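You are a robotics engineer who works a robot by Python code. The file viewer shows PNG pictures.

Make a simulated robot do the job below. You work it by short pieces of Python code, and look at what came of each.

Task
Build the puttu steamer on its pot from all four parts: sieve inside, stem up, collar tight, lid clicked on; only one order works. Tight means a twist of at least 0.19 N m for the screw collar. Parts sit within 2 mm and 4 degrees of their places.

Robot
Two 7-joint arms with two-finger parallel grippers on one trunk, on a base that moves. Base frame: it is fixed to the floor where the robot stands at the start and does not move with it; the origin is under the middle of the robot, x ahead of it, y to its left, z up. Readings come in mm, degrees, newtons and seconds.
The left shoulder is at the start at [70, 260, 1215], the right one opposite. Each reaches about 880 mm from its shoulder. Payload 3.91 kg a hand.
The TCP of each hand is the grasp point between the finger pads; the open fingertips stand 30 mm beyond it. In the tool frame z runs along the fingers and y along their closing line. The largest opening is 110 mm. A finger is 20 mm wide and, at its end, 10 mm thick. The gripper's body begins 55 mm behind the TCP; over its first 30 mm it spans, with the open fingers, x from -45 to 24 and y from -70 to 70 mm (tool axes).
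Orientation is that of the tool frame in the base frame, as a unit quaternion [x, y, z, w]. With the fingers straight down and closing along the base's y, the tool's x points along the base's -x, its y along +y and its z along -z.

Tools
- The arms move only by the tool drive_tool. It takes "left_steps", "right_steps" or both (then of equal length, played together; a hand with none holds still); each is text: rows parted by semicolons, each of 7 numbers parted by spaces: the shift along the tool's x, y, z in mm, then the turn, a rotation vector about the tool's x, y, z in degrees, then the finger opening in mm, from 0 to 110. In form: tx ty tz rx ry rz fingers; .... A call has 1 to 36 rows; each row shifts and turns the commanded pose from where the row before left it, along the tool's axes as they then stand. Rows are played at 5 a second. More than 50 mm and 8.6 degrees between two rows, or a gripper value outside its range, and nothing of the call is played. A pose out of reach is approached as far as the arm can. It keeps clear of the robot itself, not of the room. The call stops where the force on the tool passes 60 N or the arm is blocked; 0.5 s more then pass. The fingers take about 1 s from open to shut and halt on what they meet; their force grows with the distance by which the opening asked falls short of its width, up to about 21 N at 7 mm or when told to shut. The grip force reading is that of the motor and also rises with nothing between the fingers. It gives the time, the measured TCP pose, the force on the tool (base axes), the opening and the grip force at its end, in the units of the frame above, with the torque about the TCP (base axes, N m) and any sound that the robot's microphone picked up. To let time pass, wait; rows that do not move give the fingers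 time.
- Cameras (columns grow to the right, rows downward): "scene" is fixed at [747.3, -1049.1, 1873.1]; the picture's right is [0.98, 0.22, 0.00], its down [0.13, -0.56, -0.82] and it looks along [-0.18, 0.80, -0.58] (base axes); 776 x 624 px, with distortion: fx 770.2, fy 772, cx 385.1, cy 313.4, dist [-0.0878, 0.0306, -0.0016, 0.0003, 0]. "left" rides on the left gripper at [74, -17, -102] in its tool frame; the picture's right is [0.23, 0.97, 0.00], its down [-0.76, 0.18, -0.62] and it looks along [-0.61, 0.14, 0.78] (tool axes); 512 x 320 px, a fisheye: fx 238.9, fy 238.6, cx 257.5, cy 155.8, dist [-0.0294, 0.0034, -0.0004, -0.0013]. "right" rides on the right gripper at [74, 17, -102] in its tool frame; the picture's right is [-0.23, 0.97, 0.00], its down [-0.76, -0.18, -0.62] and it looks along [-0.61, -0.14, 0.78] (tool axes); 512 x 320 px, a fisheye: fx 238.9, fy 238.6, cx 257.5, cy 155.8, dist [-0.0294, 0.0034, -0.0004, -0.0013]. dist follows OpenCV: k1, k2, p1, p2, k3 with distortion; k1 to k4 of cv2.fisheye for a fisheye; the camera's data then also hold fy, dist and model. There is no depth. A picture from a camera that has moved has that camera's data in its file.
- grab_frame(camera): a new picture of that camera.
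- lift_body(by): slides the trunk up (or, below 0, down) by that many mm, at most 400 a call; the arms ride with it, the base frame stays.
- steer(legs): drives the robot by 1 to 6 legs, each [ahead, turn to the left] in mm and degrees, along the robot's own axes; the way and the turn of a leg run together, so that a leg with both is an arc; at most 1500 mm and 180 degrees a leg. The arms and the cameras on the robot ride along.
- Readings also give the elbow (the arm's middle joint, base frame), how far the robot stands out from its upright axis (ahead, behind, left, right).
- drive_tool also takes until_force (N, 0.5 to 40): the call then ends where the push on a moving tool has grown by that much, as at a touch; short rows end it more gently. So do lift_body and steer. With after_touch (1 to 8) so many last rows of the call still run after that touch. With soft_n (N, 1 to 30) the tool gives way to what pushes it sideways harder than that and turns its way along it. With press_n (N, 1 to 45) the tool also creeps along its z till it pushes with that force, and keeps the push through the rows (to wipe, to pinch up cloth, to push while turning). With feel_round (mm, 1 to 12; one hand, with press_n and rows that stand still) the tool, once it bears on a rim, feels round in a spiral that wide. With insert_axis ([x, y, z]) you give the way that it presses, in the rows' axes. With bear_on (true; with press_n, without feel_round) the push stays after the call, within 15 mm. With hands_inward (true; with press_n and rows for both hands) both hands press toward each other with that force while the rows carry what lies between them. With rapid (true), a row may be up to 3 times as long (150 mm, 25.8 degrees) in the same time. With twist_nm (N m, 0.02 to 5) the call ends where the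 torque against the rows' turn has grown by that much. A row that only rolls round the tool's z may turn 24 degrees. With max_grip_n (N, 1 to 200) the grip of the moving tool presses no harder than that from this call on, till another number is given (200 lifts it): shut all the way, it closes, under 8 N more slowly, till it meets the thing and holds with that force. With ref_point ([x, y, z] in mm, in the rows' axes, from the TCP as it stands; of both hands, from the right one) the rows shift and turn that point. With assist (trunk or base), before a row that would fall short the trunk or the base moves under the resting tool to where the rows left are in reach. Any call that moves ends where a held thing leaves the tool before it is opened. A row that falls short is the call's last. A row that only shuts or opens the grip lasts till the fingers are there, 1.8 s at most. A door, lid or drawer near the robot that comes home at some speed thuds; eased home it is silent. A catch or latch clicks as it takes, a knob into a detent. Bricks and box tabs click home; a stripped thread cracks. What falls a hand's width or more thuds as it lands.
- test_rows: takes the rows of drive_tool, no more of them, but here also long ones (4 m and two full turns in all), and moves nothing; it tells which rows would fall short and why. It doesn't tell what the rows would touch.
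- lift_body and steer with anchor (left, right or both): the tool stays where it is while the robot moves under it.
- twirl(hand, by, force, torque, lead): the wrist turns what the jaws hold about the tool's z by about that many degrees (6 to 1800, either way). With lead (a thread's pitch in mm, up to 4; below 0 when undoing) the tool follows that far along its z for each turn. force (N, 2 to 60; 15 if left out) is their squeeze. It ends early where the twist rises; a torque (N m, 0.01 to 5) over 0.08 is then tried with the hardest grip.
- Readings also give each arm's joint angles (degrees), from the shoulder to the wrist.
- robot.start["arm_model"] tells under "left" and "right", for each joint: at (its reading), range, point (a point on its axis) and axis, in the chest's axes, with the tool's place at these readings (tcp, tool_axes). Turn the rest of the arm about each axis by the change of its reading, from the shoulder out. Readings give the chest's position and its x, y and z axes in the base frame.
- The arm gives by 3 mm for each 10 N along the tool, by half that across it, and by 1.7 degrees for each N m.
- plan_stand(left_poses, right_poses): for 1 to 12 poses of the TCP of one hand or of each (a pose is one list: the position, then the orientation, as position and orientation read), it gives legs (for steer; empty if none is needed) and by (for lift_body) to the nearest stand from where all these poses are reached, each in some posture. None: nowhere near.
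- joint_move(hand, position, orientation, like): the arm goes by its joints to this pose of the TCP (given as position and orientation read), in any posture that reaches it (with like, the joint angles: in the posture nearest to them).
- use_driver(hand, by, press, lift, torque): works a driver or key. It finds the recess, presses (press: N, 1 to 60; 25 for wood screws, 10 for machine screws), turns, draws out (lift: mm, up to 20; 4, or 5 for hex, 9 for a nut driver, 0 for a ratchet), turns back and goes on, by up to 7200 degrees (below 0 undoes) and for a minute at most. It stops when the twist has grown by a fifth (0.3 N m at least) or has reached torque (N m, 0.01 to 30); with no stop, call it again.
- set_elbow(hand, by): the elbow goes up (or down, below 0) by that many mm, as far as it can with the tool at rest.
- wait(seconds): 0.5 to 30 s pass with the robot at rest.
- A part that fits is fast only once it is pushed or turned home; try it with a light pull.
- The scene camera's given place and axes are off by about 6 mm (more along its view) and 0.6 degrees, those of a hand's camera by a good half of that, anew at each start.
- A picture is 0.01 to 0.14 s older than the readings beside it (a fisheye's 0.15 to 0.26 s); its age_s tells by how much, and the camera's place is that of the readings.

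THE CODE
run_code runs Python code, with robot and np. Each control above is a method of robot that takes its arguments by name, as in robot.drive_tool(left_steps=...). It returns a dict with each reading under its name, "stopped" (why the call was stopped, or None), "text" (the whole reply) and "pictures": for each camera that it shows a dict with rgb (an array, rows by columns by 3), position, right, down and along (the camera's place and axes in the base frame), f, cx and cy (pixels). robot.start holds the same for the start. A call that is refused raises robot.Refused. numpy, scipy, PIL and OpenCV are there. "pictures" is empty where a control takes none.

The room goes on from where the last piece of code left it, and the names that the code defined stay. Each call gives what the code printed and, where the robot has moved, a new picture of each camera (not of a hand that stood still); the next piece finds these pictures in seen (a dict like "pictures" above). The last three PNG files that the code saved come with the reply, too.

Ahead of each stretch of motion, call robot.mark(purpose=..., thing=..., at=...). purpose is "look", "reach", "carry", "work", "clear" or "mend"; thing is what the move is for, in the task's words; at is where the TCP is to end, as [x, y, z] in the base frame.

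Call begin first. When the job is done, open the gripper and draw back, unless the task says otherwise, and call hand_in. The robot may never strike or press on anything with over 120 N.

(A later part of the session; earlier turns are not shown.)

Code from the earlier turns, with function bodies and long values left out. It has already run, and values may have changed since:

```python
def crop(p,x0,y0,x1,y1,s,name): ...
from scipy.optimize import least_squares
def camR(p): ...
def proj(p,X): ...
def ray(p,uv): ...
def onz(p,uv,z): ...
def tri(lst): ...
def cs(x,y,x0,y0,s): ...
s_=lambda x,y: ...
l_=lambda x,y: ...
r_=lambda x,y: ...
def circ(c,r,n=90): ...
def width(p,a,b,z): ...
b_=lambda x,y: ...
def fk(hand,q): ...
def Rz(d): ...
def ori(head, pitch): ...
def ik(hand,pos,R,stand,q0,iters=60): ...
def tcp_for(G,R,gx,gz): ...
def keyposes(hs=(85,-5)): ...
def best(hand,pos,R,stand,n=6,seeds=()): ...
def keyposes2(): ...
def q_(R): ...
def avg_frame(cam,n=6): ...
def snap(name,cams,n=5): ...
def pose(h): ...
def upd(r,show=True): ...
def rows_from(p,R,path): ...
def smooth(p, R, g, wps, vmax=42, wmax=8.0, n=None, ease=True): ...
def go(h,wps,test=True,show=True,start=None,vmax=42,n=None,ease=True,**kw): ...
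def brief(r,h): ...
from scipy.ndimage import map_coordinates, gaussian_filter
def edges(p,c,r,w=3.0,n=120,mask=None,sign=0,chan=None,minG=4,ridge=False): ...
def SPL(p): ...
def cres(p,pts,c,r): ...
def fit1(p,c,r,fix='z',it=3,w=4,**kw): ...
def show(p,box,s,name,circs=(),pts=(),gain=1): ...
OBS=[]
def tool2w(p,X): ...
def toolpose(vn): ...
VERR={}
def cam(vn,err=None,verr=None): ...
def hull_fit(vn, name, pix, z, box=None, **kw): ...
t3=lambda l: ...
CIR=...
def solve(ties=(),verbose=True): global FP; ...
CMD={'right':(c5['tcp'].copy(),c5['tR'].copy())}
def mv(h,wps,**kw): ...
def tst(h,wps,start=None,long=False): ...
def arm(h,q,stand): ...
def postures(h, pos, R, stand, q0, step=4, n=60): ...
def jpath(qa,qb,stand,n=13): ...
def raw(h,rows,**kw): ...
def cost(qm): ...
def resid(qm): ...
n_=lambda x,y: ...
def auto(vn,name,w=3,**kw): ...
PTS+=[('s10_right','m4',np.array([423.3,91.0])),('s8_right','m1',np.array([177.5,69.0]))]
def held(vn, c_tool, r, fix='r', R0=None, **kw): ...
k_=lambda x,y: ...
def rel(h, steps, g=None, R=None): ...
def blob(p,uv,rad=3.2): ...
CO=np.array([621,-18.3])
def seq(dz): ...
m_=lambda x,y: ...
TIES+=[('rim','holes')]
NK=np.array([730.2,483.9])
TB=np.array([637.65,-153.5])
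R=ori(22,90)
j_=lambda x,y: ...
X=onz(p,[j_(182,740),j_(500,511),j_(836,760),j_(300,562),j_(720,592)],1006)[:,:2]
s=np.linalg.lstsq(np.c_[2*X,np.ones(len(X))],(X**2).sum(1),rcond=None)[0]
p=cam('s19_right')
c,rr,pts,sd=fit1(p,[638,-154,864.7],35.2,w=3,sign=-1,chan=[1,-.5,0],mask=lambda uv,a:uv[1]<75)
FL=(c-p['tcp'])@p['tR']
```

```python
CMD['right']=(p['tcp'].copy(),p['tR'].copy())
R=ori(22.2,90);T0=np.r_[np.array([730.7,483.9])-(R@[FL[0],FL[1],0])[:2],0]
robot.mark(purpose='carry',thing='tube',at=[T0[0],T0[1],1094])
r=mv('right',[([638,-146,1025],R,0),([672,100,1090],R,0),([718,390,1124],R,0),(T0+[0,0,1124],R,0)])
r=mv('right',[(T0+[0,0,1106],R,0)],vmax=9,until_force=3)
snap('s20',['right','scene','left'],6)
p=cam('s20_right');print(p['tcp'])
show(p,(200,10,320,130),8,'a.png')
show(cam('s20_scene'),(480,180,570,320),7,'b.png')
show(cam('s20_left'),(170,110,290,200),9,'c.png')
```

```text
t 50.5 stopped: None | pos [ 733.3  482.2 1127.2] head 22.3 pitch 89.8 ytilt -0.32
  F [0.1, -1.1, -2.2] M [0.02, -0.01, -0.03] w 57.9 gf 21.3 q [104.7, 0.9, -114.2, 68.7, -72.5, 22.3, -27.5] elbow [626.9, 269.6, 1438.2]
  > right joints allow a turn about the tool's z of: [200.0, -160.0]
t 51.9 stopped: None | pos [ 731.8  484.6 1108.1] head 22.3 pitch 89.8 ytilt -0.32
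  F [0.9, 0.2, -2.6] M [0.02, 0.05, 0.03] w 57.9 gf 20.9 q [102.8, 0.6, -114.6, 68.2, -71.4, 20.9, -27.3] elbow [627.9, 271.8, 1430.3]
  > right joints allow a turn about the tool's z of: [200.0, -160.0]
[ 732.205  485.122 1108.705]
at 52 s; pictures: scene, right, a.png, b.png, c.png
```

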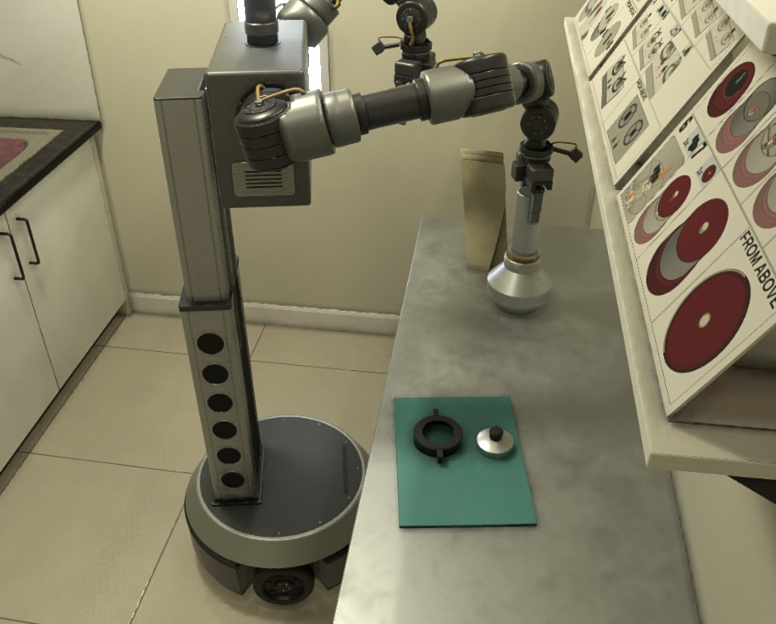

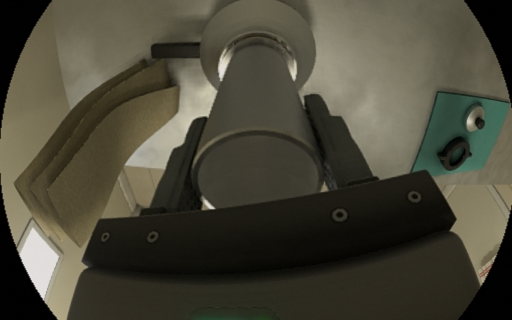

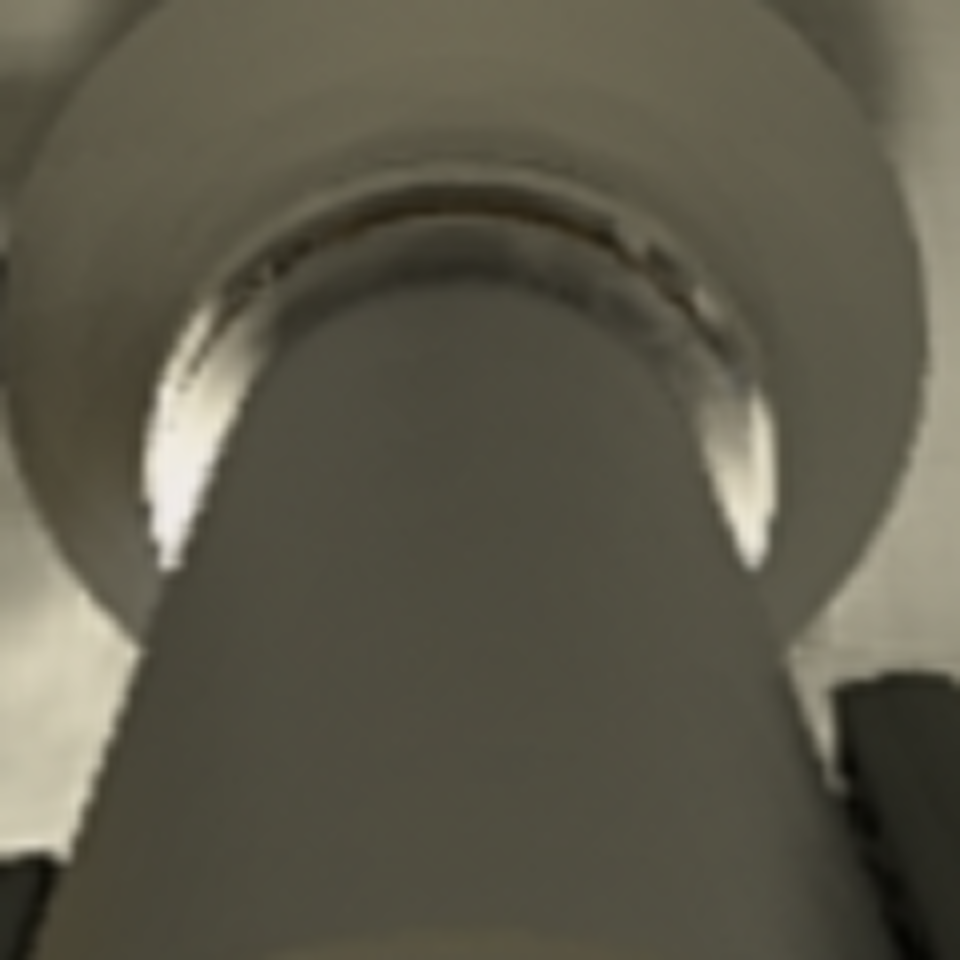

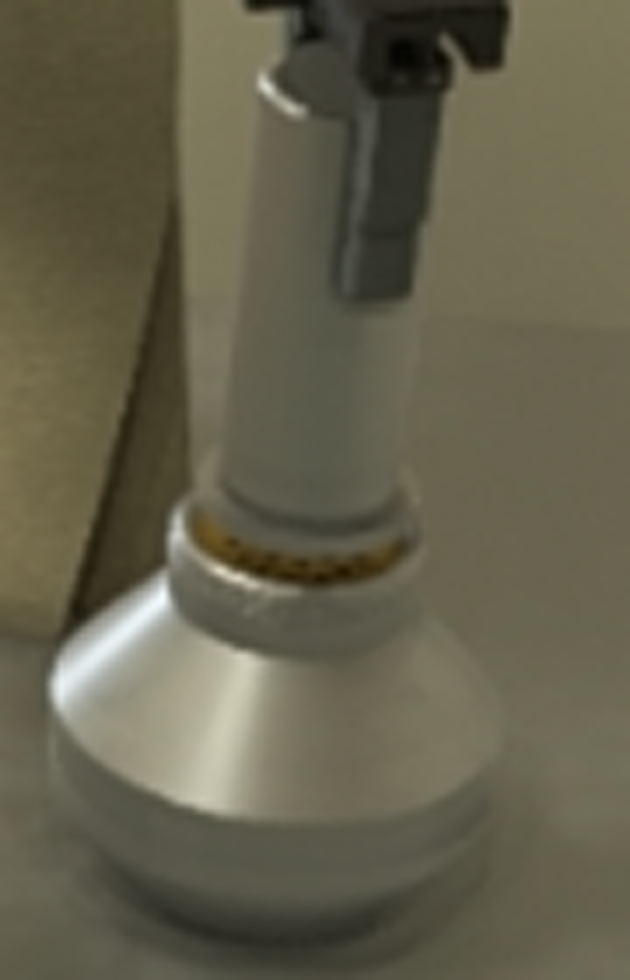

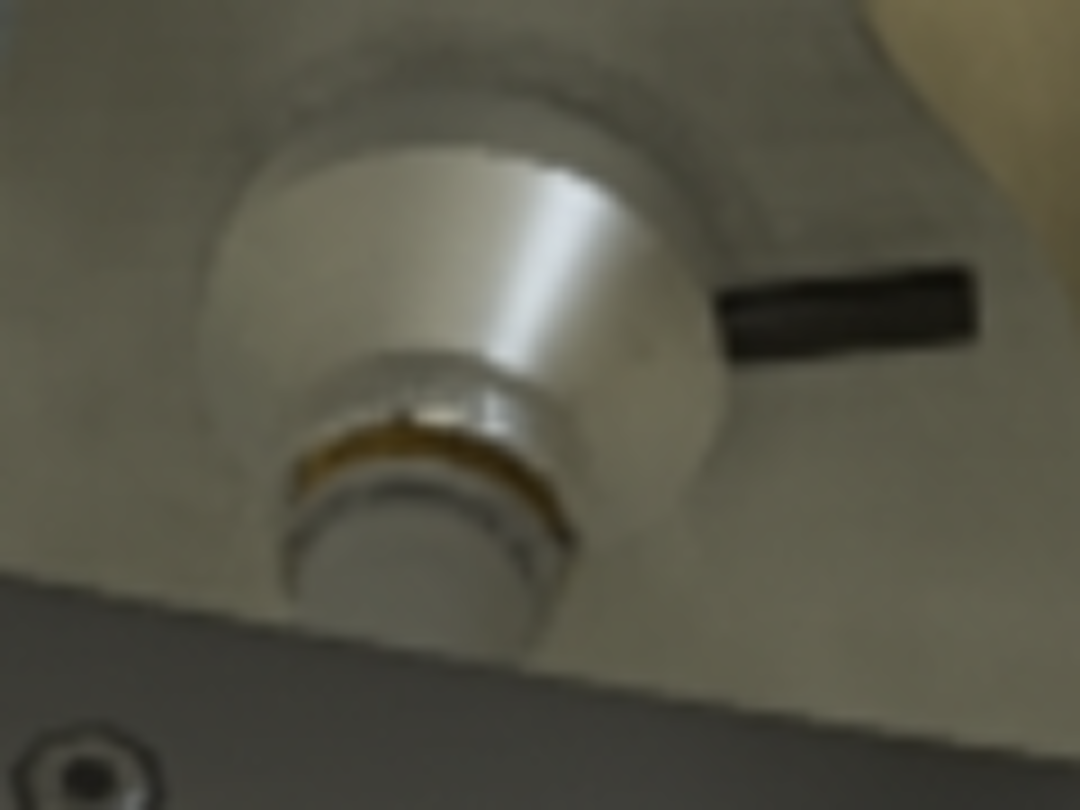

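```python
p16=cam('s16_right');p20=cam('s20_right')
msk=lambda uv,a:uv[1]<80 and uv[1]>3 and not(uv[0]<215 and 38<uv[1]<63)
for z in(905,915):
    ca,ra,pa,sa=fit1(p16,[730.2,483.9,z],73,w=4,sign=1,mask=msk,minG=2)
    cb,rb,pb,sb=fit1(p20,[730.2,483.9,z],73,w=4,sign=1,mask=msk,minG=2)
    print(z,ca,ra,len(pa),sa,'|',cb,rb,len(pb),sb,'diff',cb-ca)
nk20=CIR['rim'][:2]+(cb-ca)[:2]
fl=tool2w(p20,FL)[0];bot=tool2w(p20,FL+[0,0,9])[0]
cf,rf,pf,sf=fit1(p20,fl,35.2,w=1.5,sign=-1,mask=lambda uv,a:uv[1]<50,minG=2,fix='z');print('flange fit',cf,rf,len(pf),'pred',fl)
print('neck',nk20,'bottom',bot,'offset',nk20-bot[:2])
show(p20,(190,0,330,130),7,'a.png',circs=[(fl,35.2),([*nk20,973.4],38.35)],pts=[pb],gain=1.4)
show(p16,(190,0,330,130),7,'b.png',circs=[(CIR['rim'][:3],38.35)],pts=[pa],gain=1.0)
```

```text
905 [730.105 483.82  905.   ] 75.05350857714897 26 0.16866600324542705 | [729.077 485.335 905.   ] 74.96598818893588 27 0.11973189485068898 diff [-1.028  1.516  0.   ]
915 [732.496 484.215 915.   ] 72.50142770112504 26 0.15733254876893693 | [733.835 486.74  915.   ] 72.84276324259548 26 0.40383311437644975 diff [1.339 2.525 0.   ]
flange fit [734.663 486.017 991.76 ] 32.59094870312403 35 pred [730.975 485.574 991.76 ]
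neck [731.483 486.394] bottom [730.979 485.62  982.761] offset [0.504 0.774]
at 52 s; pictures: a.png, b.png
```

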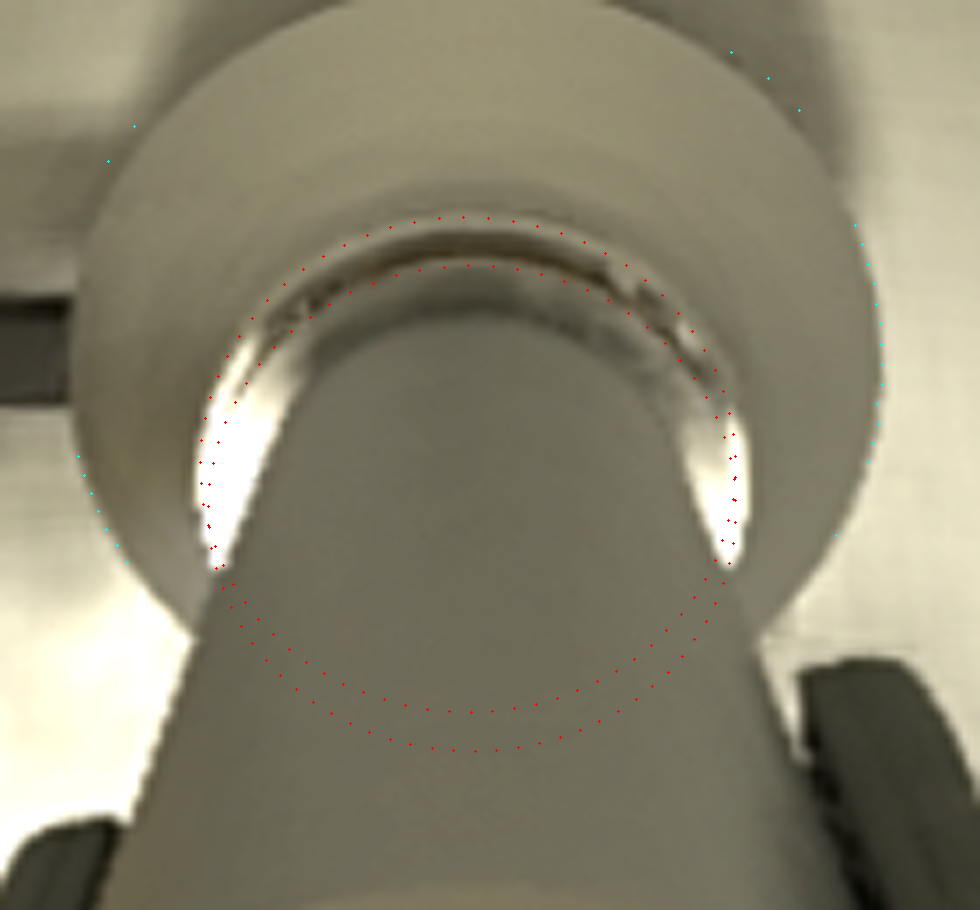

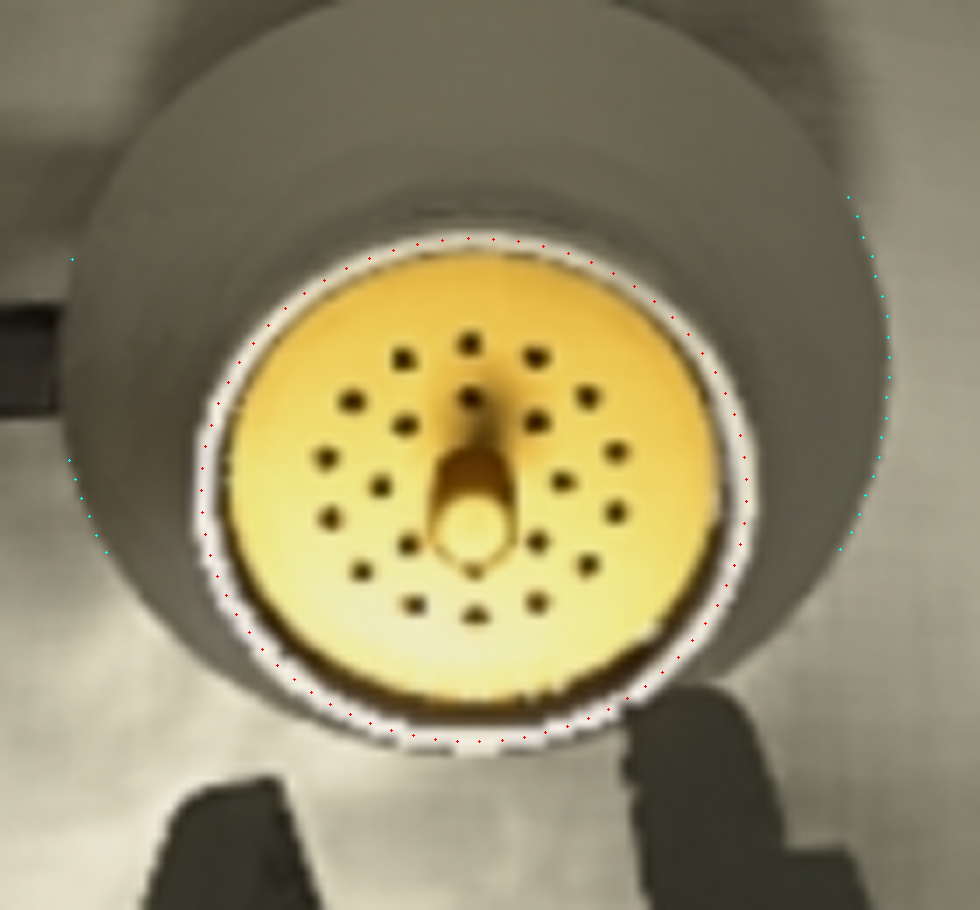

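```python
def samp(p,X):
    uv=proj(p,X);return np.mean([map_coordinates(SPL(p)[k],[uv[:,1],uv[:,0]],order=3,prefilter=False) for k in range(3)],0)
def edge3d(p,X0,dirn,half=5):
    s=np.arange(-half,half+.01,.1);v=samp(p,X0+np.outer(s,dirn));g=np.gradient(v,.1);j=abs(g[5:-5]).argmax()+5
    return s[j],g[j]
# handle side edges and body outline, as offsets in the horizontal plane
hz=912
ha=onz(p16,[cs(20,303,190,0,7),cs(20,417,190,0,7)],hz);print(ha)
ax=np.array([-0.19,0.98,0]);nx=np.array([0.98,0.19,0])
Am=[];bm=[]
for h in ha:
    for d in(0,8,16,24,32):
        X0=h+ax*d;a=edge3d(p16,X0,nx);b=edge3d(p20,X0,nx)
        if abs(a[1])>4 and a[1]*b[1]>0: Am.append(nx[:2]);bm.append(b[0]-a[0])
print('handle',np.round(bm,1));n0=len(bm)
for ang in range(0,360,5):
    u=np.array([np.cos(np.radians(ang)),np.sin(np.radians(ang)),0]);X0=np.array([730.1,483.8,905])+75*u
    uv=proj(p20,X0)[0]
    if not(4<uv[1]<85) or 92<ang<112:continue
    a=edge3d(p16,X0,u,4);b=edge3d(p20,X0,u,4)
    if abs(a[1])>3 and abs(b[1])>3 and a[1]*b[1]>0:Am.append(u[:2]);bm.append(b[0]-a[0]);print(ang,round(b[0]-a[0],1),end='; ')
o=least_squares(lambda v:np.array(Am)@v-bm,[0,0],loss='cauchy',f_scale=.3);print('\nshift',o.x,np.std(o.fun))
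nk20=CIR['rim'][:2]+o.x;print('neck',nk20,'bottom',bot,'offset',nk20-bot[:2])
show(p20,(190,0,330,130),7,'a.png',circs=[(fl,35.2),([*nk20,973.4],38.35)],gain=1.4)
```

```text
[[738.4   564.468 912.   ]
 [716.891 563.196 912.   ]]
handle [-1.1 -1.1 -1.  -1.  -1.1 -0.9 -0.5 -1.1 -0.7 -1. ]
40 0.2; 45 0.7; 50 0.6; 55 0.7; 60 0.9; 65 1.0; 70 0.7; 75 1.6; 90 1.3; 115 1.7; 120 1.5; 125 1.6; 130 1.9; 245 -1.0; 250 -1.3; 255 -1.7; 260 -1.3; 265 -1.2; 270 -1.7; 275 -1.9; 280 -1.4; 285 -1.9; 290 -2.2; 295 -1.8; 300 -2.0; 305 -1.8; 310 1.3; 315 -1.1; 320 -1.7; 325 -1.8; 330 -1.4; 335 -1.4; 340 -1.2; 
shift [-1.053  1.527] 0.5478090634967118
neck [729.091 485.397] bottom [730.979 485.62  982.761] offset [-1.888 -0.223]
at 52 s; pictures: a.png
```

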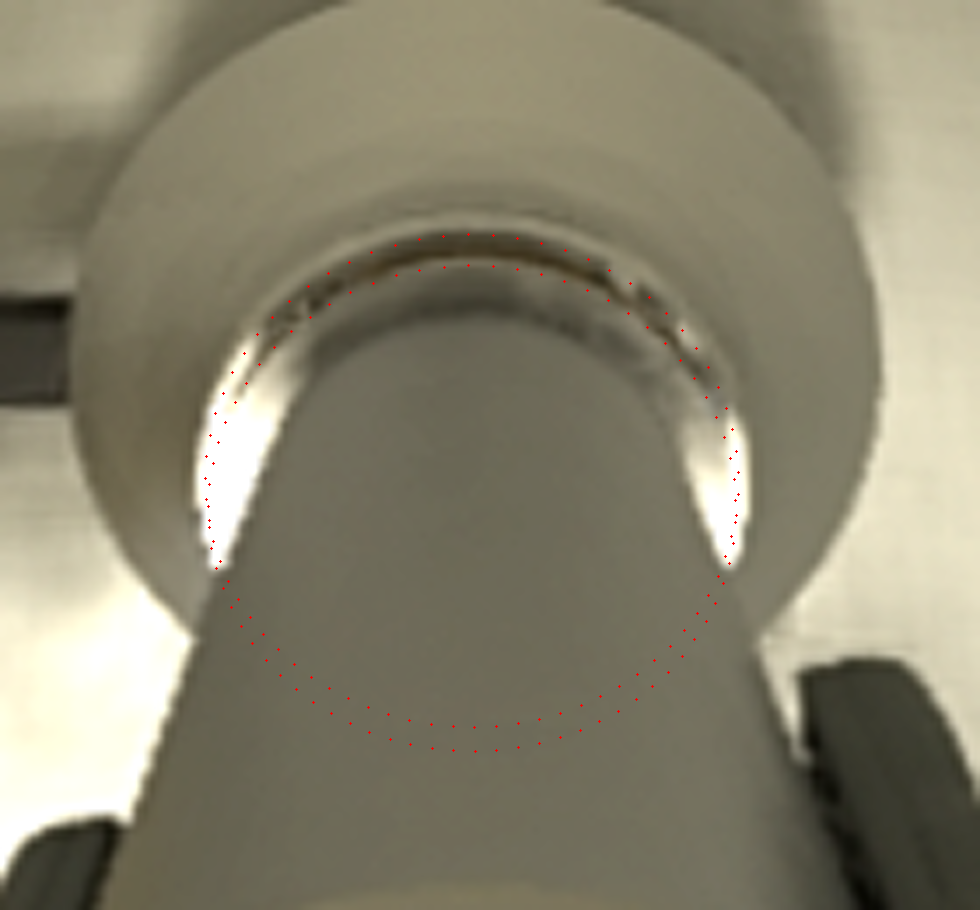

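```python
r=raw('right',rel('right',[(-1.4,-0.2,-2)]+[(0,0,-2)]*9),until_force=5)
snap('s21',['right','scene','left'],5)
p=cam('s21_right');print(p['tcp'])
show(p,(190,0,330,130),7,'a.png',gain=1.4)
show(cam('s21_scene'),(480,180,570,320),7,'b.png')
show(cam('s21_left'),(170,110,290,200),9,'c.png')
```

```text
t 54.7 stopped: stopped in row 10 (right hand): the force on the tool changed by as much as was asked; the commanded pose now lies on the row's line, as far along as the tool got | pos [ 733.   483.4 1091.9] head 22.3 pitch 89.9 ytilt -0.34
  F [-1.4, -0.4, -1.7] M [-0.02, 0.0, 0.01] w 57.9 gf 21.2 q [101.2, 0.5, -115.0, 67.9, -70.5, 19.8, -27.4] elbow [634.7, 271.6, 1418.2]
  > right joints allow a turn about the tool's z of: [200.0, -160.0]
  > stopped in row 10 (right hand): the force on the tool changed by as much as was asked; the commanded pose now lies on the row's line, as far along as the tool got
[ 732.689  483.993 1092.651]
at 55 s; pictures: scene, right, a.png, b.png, c.png
```

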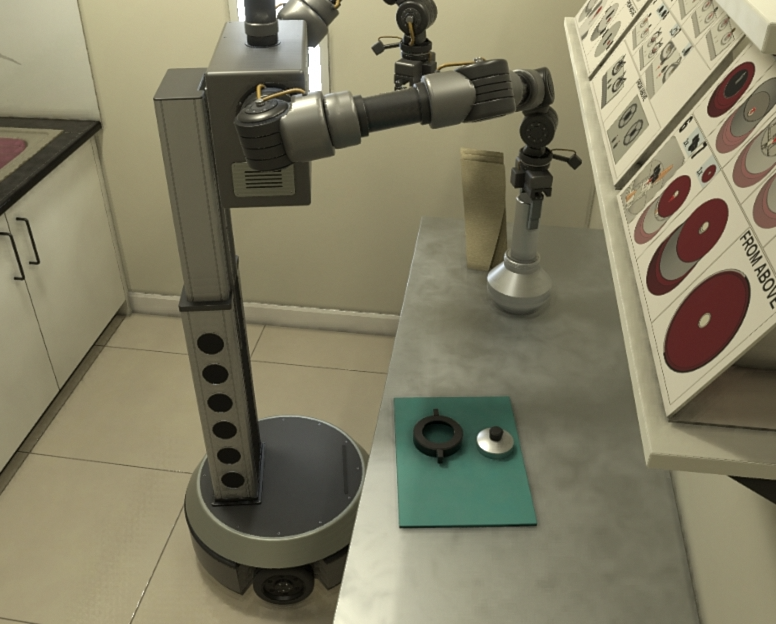

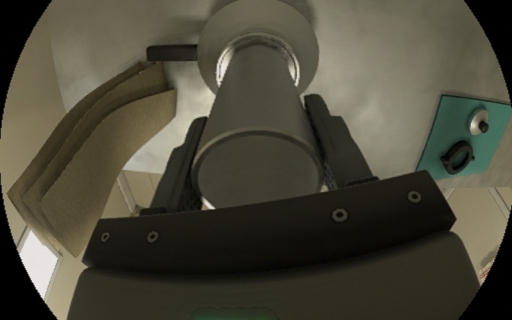

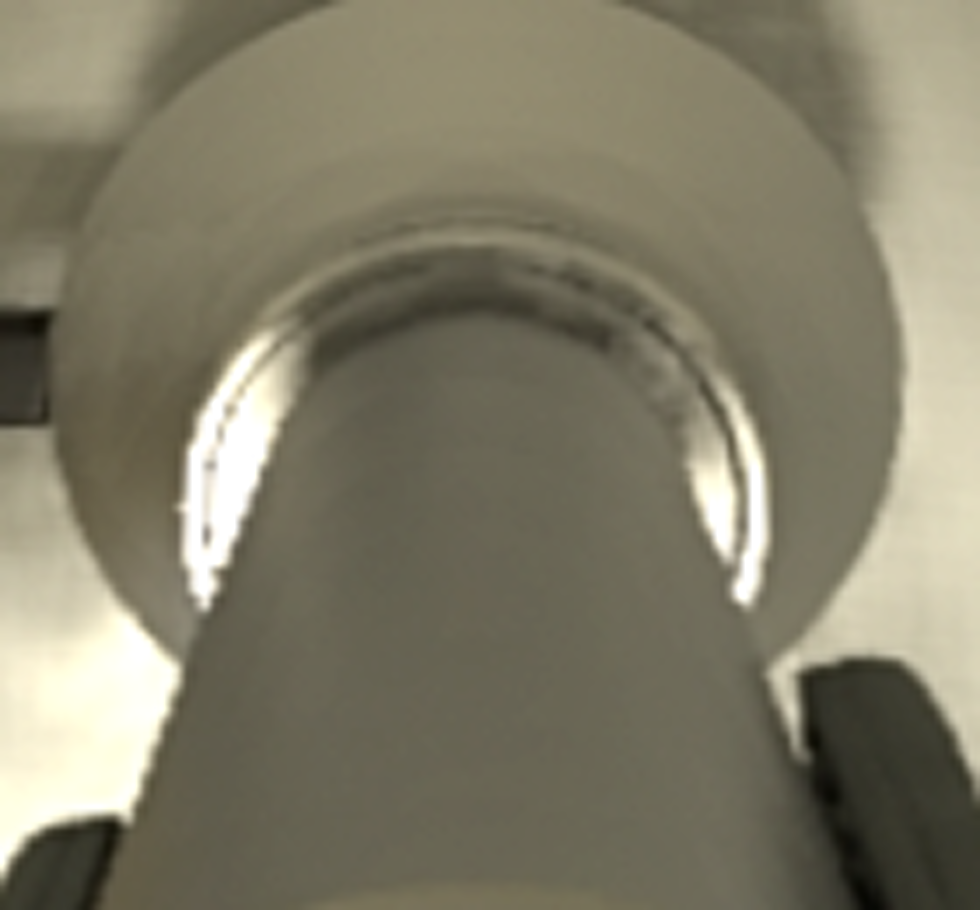

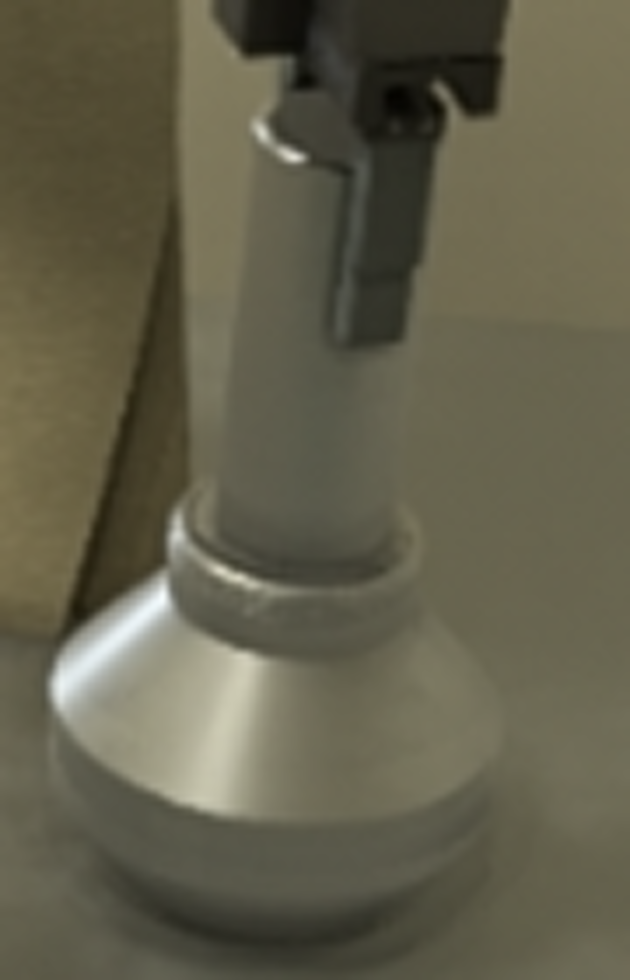

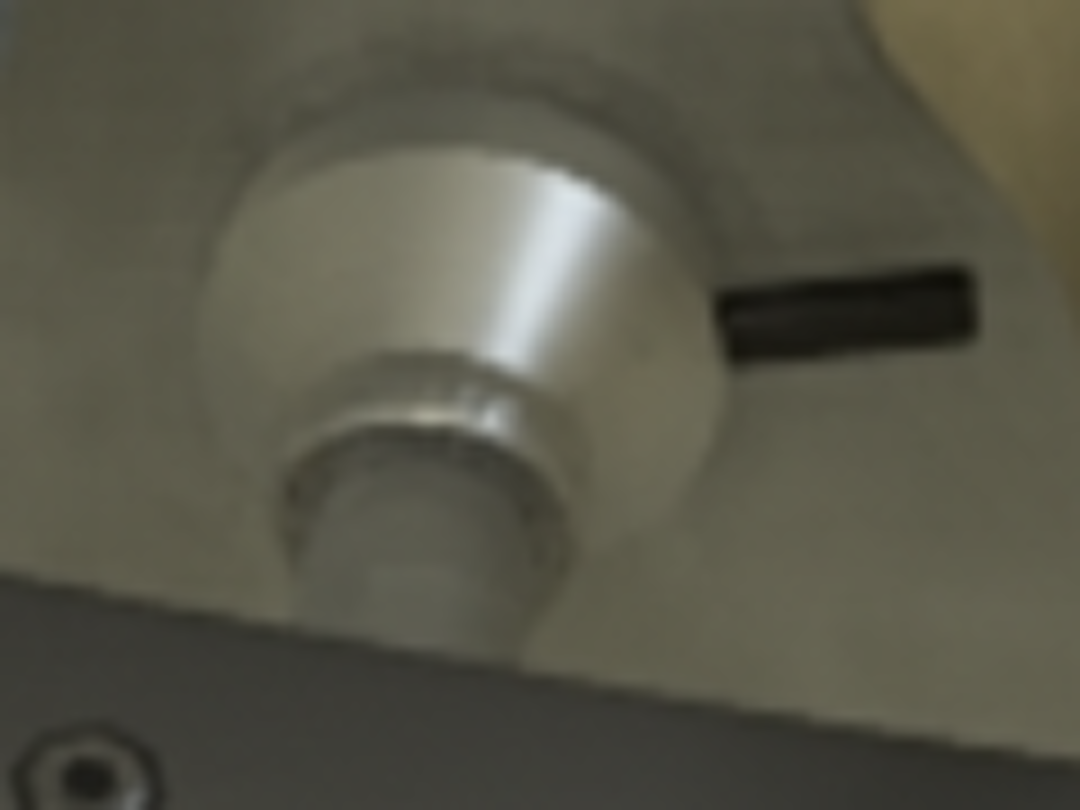

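```python
p=cam('s18_right');p2=cam('s17_right');p8=cam('s8_right')
c,rr,pts,sd=fit1(p,[621,-18.3,877.3],44,w=3,chan=[1,-.7,0],sign=-1,minG=2);print(c,rr,sd)
wt=onz(p,[j_(42,249),j_(117,236),j_(124,272),j_(52,287)],877.3);print('wing top',(wt-c).round(1),np.hypot(*(wt-c)[:,:2].T).round(1),np.degrees(np.arctan2(*(wt-c)[:,1::-1].T)).round(1))
w8=onz(p8,[cs(84,167,190,0,6),cs(573,174,190,0,6)],877.3);d=w8[1]-w8[0];print(np.linalg.norm(d),np.degrees(np.arctan2(d[1],d[0])),w8.mean(0))
WA=np.degrees(np.arctan2(d[1],d[0]))
show(p,(65,20,195,130),8,'a.png',circs=[([*c[:2],855.6],46),([*c[:2],877.3],44)],gain=1.8)
show(cam('s21_scene'),(405,400,520,470),9,'b.png',gain=1.6)
def colpose(c,z,head,al=32,f=18):
    R=ori(head,al);h=np.radians(head)
    return np.array([c[0]-f*np.cos(h),c[1]-f*np.sin(h),z]),R
CMD['right']=(cam('s21_right')['tcp'].copy(),cam('s21_right')['tR'].copy())
W=[([675,455,1103],ori(24,88),100),([620,230,1050],ori(42,58),110),(*colpose(CO,925,60),110),(*colpose(CO,882.5,60),110),(*colpose(CO,930,60),110),(*colpose([715,380],1160,85),0),(*colpose(NK,1160,95),0),(*colpose(NK,990,95),0)]
for h in(65,35,5,35,65,95,65,35,0):W.append((*colpose(NK,990,h),0))
print(tst('right',W,long=True))
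```

```text
[623.169 -21.121 877.3  ] 43.06158471395355 0.25479910504171915
wing top [[ 13.7 -44.    0. ]
 [ 17.1 -58.8   0. ]
 [ 10.2 -60.3   0. ]
 [  6.2 -45.9   0. ]] [46.1 61.3 61.2 46.4] [-72.7 -73.8 -80.4 -82.3]
126.51877511491725 -76.98258412016011 [621.776 -18.107 877.3  ]
every row is in reach
at 55 s; pictures: scene, a.png, b.png
```

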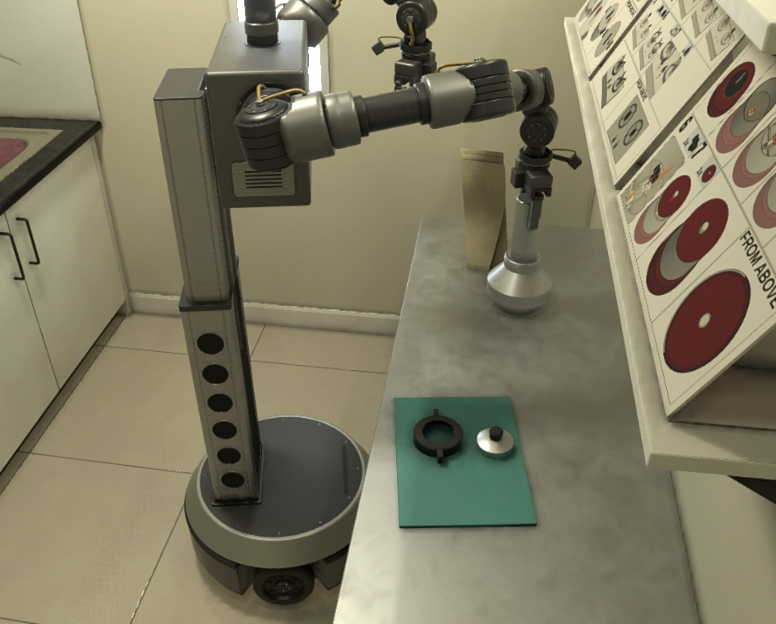

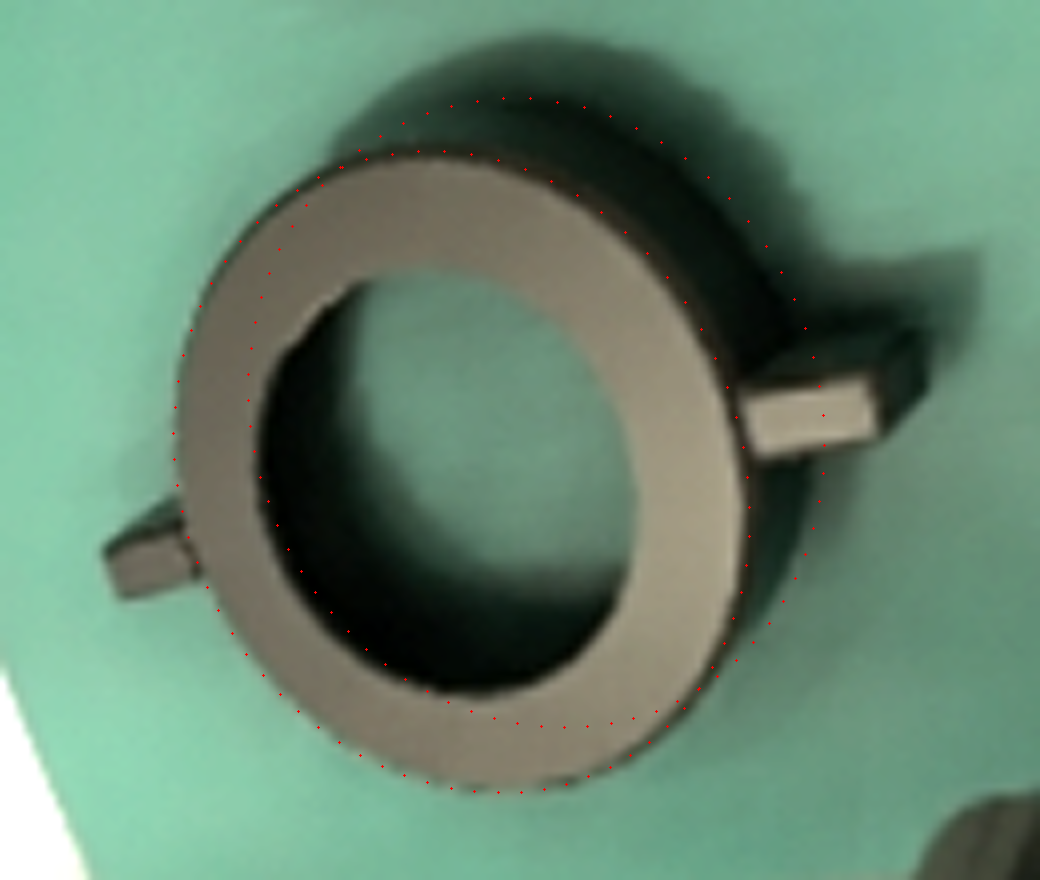

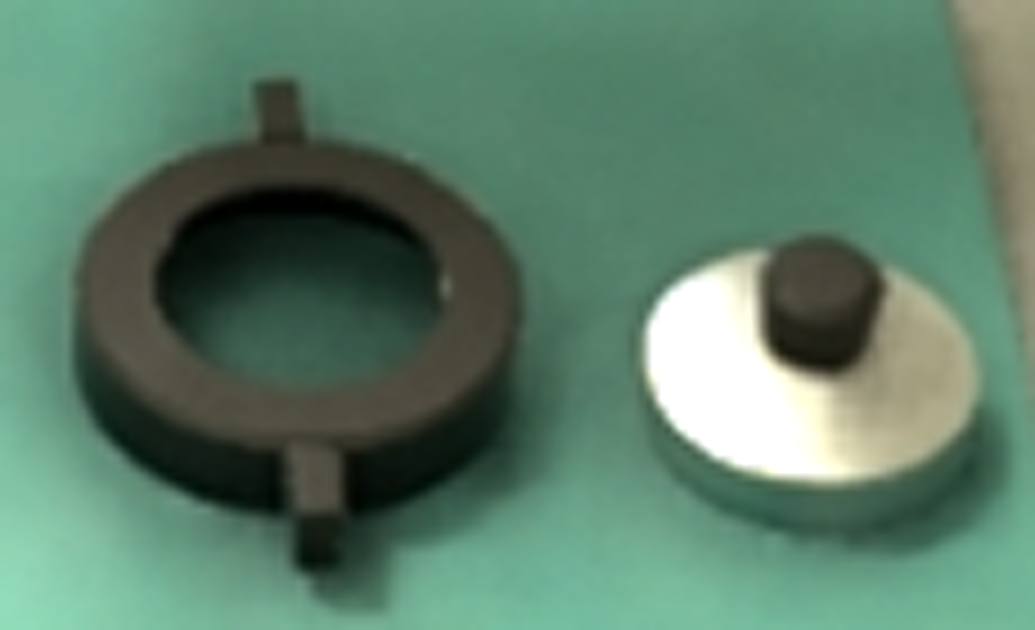

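```python
robot.mark(purpose='clear',thing='tube',at=[675,460,1100])
r=raw('right','0 0 0 0 0 0 84')
snap('s22',['right','scene'],3)
robot.mark(purpose='reach',thing='collar',at=colpose(CO,882.5,60)[0].round(1).tolist())
pc,Rc=colpose(CO,882.5,60)
r=mv('right',[([678,462,1097],ori(22.3,90),96),([625,300,1070],ori(35,70),110),([590,60,985],ori(52,42),110),(pc+[-8,-14,45],Rc,110)])
snap('s23',['right','scene','left'],4)
p=cam('s23_right');print(p['tcp'])
show(p,(100,30,420,230),4,'a.png',circs=[([*CO,877.3],44),([*CO,877.3],29.7)],gain=1.3)
show(cam('s23_scene'),(480,180,570,320),7,'b.png')
```

```text
t 55.2 stopped: None | pos [ 732.1  483.5 1092.7] head 22.3 pitch 89.9 ytilt -0.34
  F [-0.6, 0.1, 0.5] M [0.01, 0.0, 0.0] w 83.6 gf 0.0 q [101.2, 0.6, -115.1, 67.9, -70.5, 19.7, -27.5] elbow [634.7, 271.6, 1418.2]
  > right joints allow a turn about the tool's z of: [200.0, -160.0]
t 59.1 stopped: None | pos [600.1 -47.6 928.3] head 59.7 pitch 32.1 ytilt 0.02
  F [-1.0, 0.1, -0.1] M [0.03, 0.0, 0.0] w 107.8 gf 0.1 q [50.2, 85.7, -128.6, 90.8, 37.6, 30.5, -116.9] elbow [414.8, -210.9, 1309.2]
  > right joints allow a turn about the tool's z of: [290.0, -50.0]
[601.001 -47.13  928.583]
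at 59 s; pictures: scene, right, a.png, b.png
```

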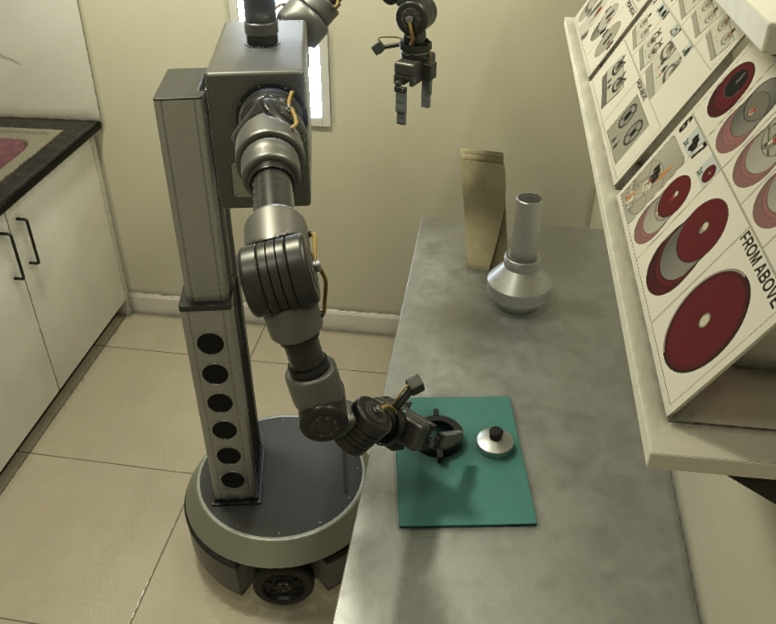

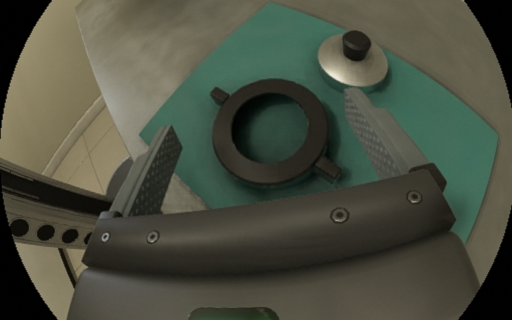

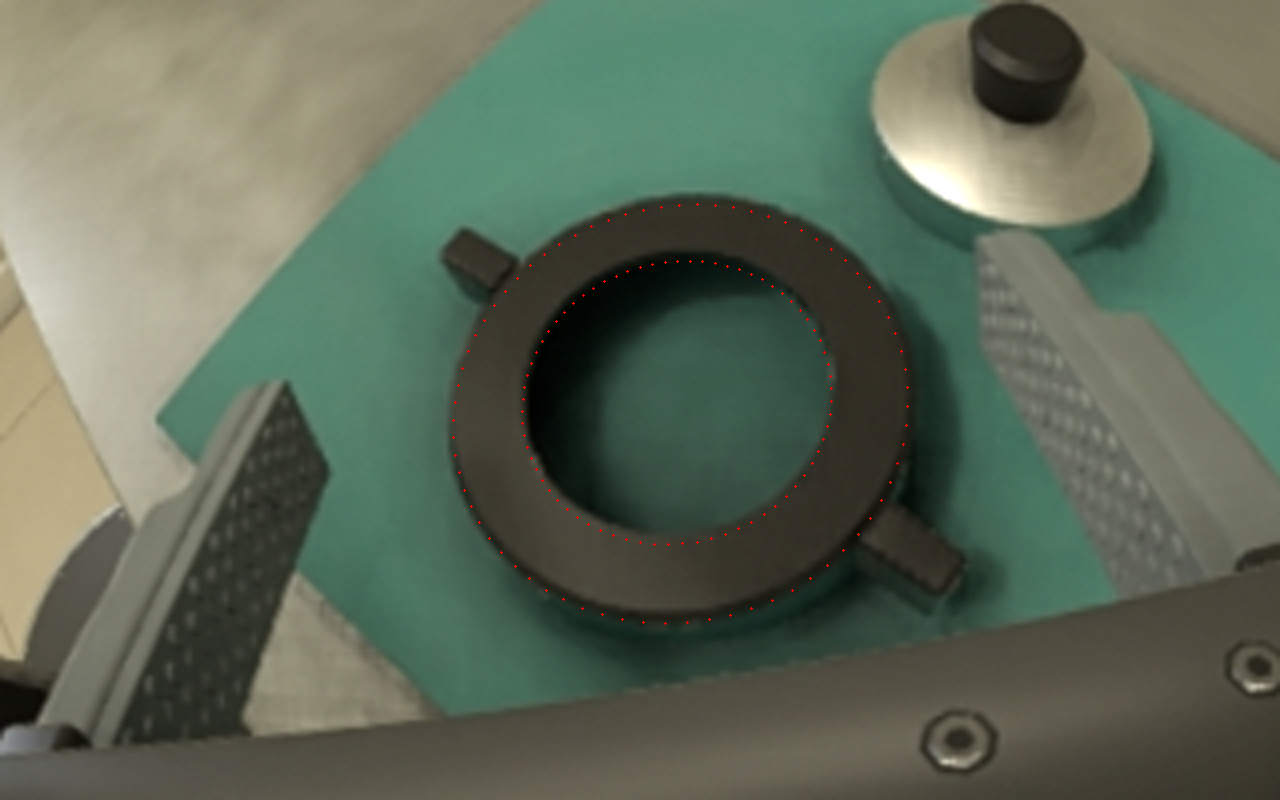

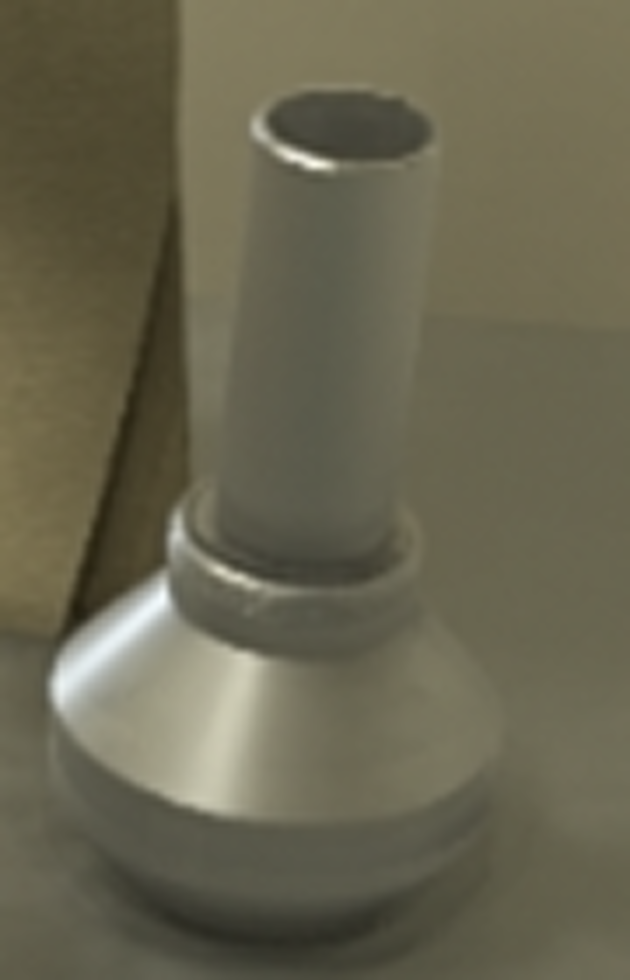

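```python
A=[auto('s23_right','colI',w=4,sign=1,chan=[1,-.7,0],minG=2),auto('s23_right','colO',w=4,sign=-1,chan=[1,-.7,0],minG=2),auto('s23_right','lid',w=4,sign=-1,chan=[1,-.5,0],mask=lambda uv,a:uv[1]>52)]
PTS+=[('s23_right','m1',cs(156,418,100,30,4))]
for vn in('s17_right','s18_right','s19_right'):
    auto(vn,'colI',w=4,sign=1,chan=[1,-.7,0],minG=2);auto(vn,'colO',w=4,sign=-1,chan=[1,-.7,0],minG=2)
OBS[:]=[o for o in OBS if o[0]!='s17_right']
solve(TIES)
p=cam('s23_right');print(p['tcp'],VERR['s23_right'])
show(p,(180,20,400,200),5,'a.png',circs=[(CIR['colO'][:3],CIR['colO'][3]),(CIR['colI'][:3],CIR['colI'][3])],pts=A,gain=1.6)
```

```text
s23_right colI [622.6 -16.6 877.3] 30.0 100 0.29
s23_right colO [623.  -15.9 877.3] 44.96 74 0.31
s23_right lid [727.2 -11.3 872.5] 33.68 68 0.19
s17_right colI [621.5 -22.6 877.3] 29.52 120 0.21
s17_right colO [621.5 -22.6 877.3] 43.85 110 0.22
s18_right colI [623.  -20.8 877.3] 29.17 116 0.22
s18_right colO [623.1 -21.1 877.3] 43.08 104 0.25
s19_right colI [620.6 -18.3 877.3] 29.76 114 0.18
s19_right colO [620.6 -18.5 877.3] 43.97 100 0.24
  c s2_left rim 0.35
  c s8_right colI 0.37
  c s9_right colO 0.35
  c s9_right colI 0.34
  c s1_left rim 0.32
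  c s23_right colI 0.35
  c s23_right colO 0.57
  c s18_right colO 0.36
  p s0_right m4 [-0.8 -0.6]
  p s4_right m4 [-0.9 -0. ]
  p s4_right m1 [ 0.9 -0.2]
  p s3_right m1 [-0.4  0.9]
  p s0_left knobtop [-1.1  0.6]
  p s9_right m2 [-1.3 -0.3]
  f s4_right -1 -1 [0.  1.1]
  f s0_left -1 -1 [-0.1 -1. ]
scene [-2.78  3.66 -2.95 -0.16 -0.48 -0.24] [2.73 1.83 3.33 0.1  0.1  0.11]
left [ 1.49  1.71 -4.66  0.21  0.12  0.06] [0.54 0.36 0.8  0.12 0.08 0.08]
right [-3.91 -0.74  4.52  0.15 -0.14  0.09] [0.4  0.22 0.61 0.08 0.06 0.06]
finger [ 0.99   9.485 28.691]
sieve [ 744.2  -103.6   860.83   35.04] [0.4 0.3 0.7 0.1]
lid [726.18 -12.91 873.19  33.5 ] [0.3 0.3 0.6 0.1]
knobtop [726.07 -13.   898.72   9.4 ] [0.4 0.3 0.7 0.1]
stemtop [ 744.14 -103.49  881.15    4.7 ] [0.4 0.3 0.8 0.1]
colO [621.69 -18.5  879.48  43.89] [0.3 0.3 0.7 0.1]
colI [621.55 -18.6  879.49  29.59] [0.3 0.3 0.7 0.1]
tubetop [ 637.97 -153.61 1008.1    27.12] [0.4 0.4 0.7 0.1]
rim [730.09 484.05 974.49  38.38] [0.5 0.4 0.9 0.1]
rimO [730.13 484.08 974.58  39.6 ] [0.6 0.4 1.  0.2]
ledgeI [730.13 484.08 964.48  29.24] [0.6 0.4 1.  0.2]
flange [ 637.9  -153.5   866.69   35.15] [0.4 0.4 0.8 0.2]
holes [730.12 484.13 966.93  21.1 ] [0.6 0.4 1.3 0.2]
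m1 [519.3  79.9 856.5]
m2 [ 592.7 -230.5  856.6]
m3 [ 814.5 -177.5  856.5]
m4 [739.8 133.2 856.4]
[600.937 -47.328 927.764] [-0.064 -0.198 -0.819 -0.029 -0.012 -0.027]
at 59 s; pictures: a.png
```

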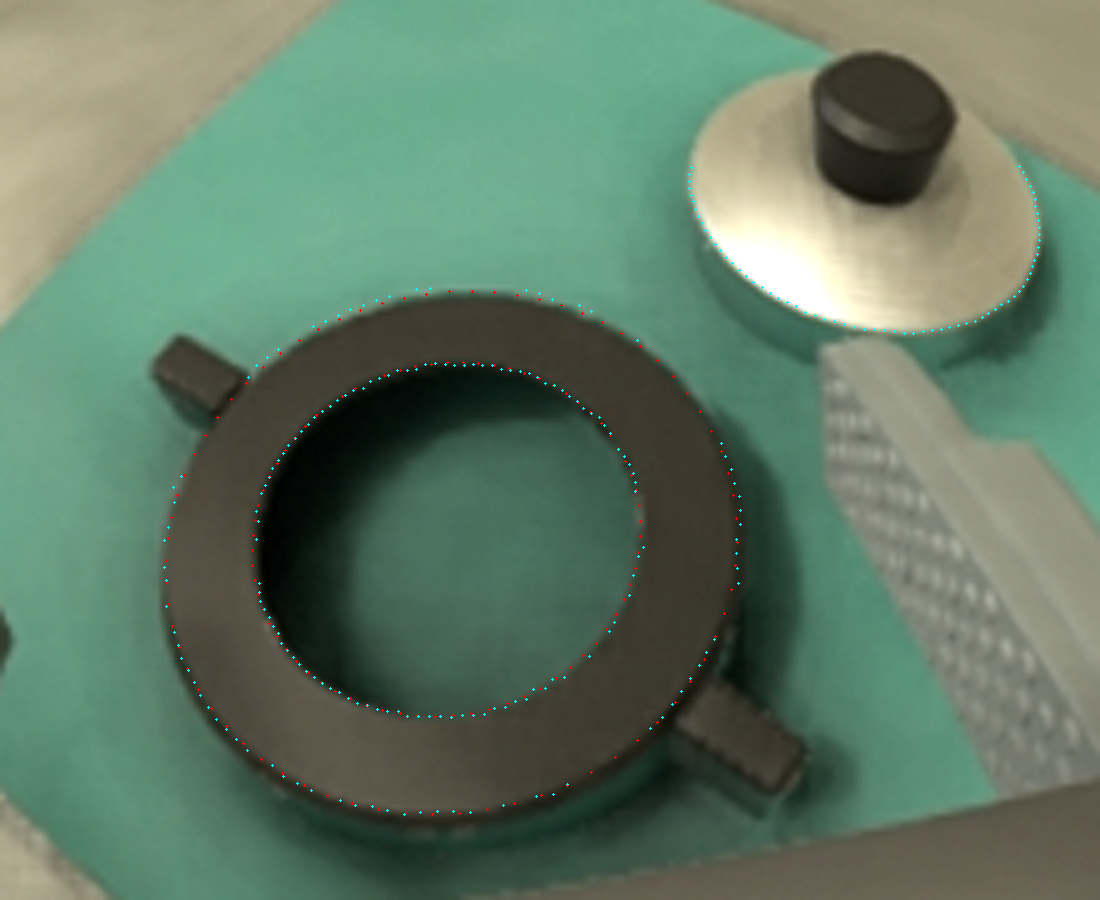

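```python
CO=CIR['colI'][:2].copy();CMD['right']=(p['tcp'].copy(),p['tR'].copy())
pc,Rc=colpose(CO,884,60)
r=mv('right',[(pc+[-2,-3,14],Rc,110),(pc,Rc,108)],vmax=14,until_force=5)
snap('s24',['right','scene'],4)
p=cam('s24_right');print(p['tcp'],pc)
c,rr,pts,sd=fit1(p,[*CO,879.5],29.6,w=4,sign=1,chan=[1,-.7,0],minG=2);print(c,rr,len(pts),sd,'rel',Rz(-60)@(c-p['tcp']))
c,rr,pts,sd=fit1(p,c,29.6,w=2,fix='r',sign=1,chan=[1,-.7,0],minG=2);print(c,rr,len(pts),sd,'rel',Rz(-60)@(c-p['tcp']))
show(p,(100,30,420,230),4,'a.png',pts=[pts],gain=1.5)
```

```text
t 61.6 stopped: None | pos [612.3 -36.1 884.9] head 60.1 pitch 32.0 ytilt 0.09
  F [-0.9, 1.3, -0.5] M [0.01, 0.04, 0.01] w 107.8 gf 0.1 q [41.2, 77.8, -124.0, 82.3, 43.7, 29.2, -112.8] elbow [440.6, -190.9, 1263.4]
  > right joints allow a turn about the tool's z of: [290.0, -60.0]
[613.361 -35.795 885.159] [612.545 -34.185 884.   ]
[621.448 -18.278 879.5  ] 29.80792278133762 101 0.2778385820851098 rel [19.214  1.754 -5.659]
[621.33  -18.722 880.308] 29.6 99 0.25999432814600804 rel [18.77   1.634 -4.851]
at 62 s; pictures: scene, right, a.png
```

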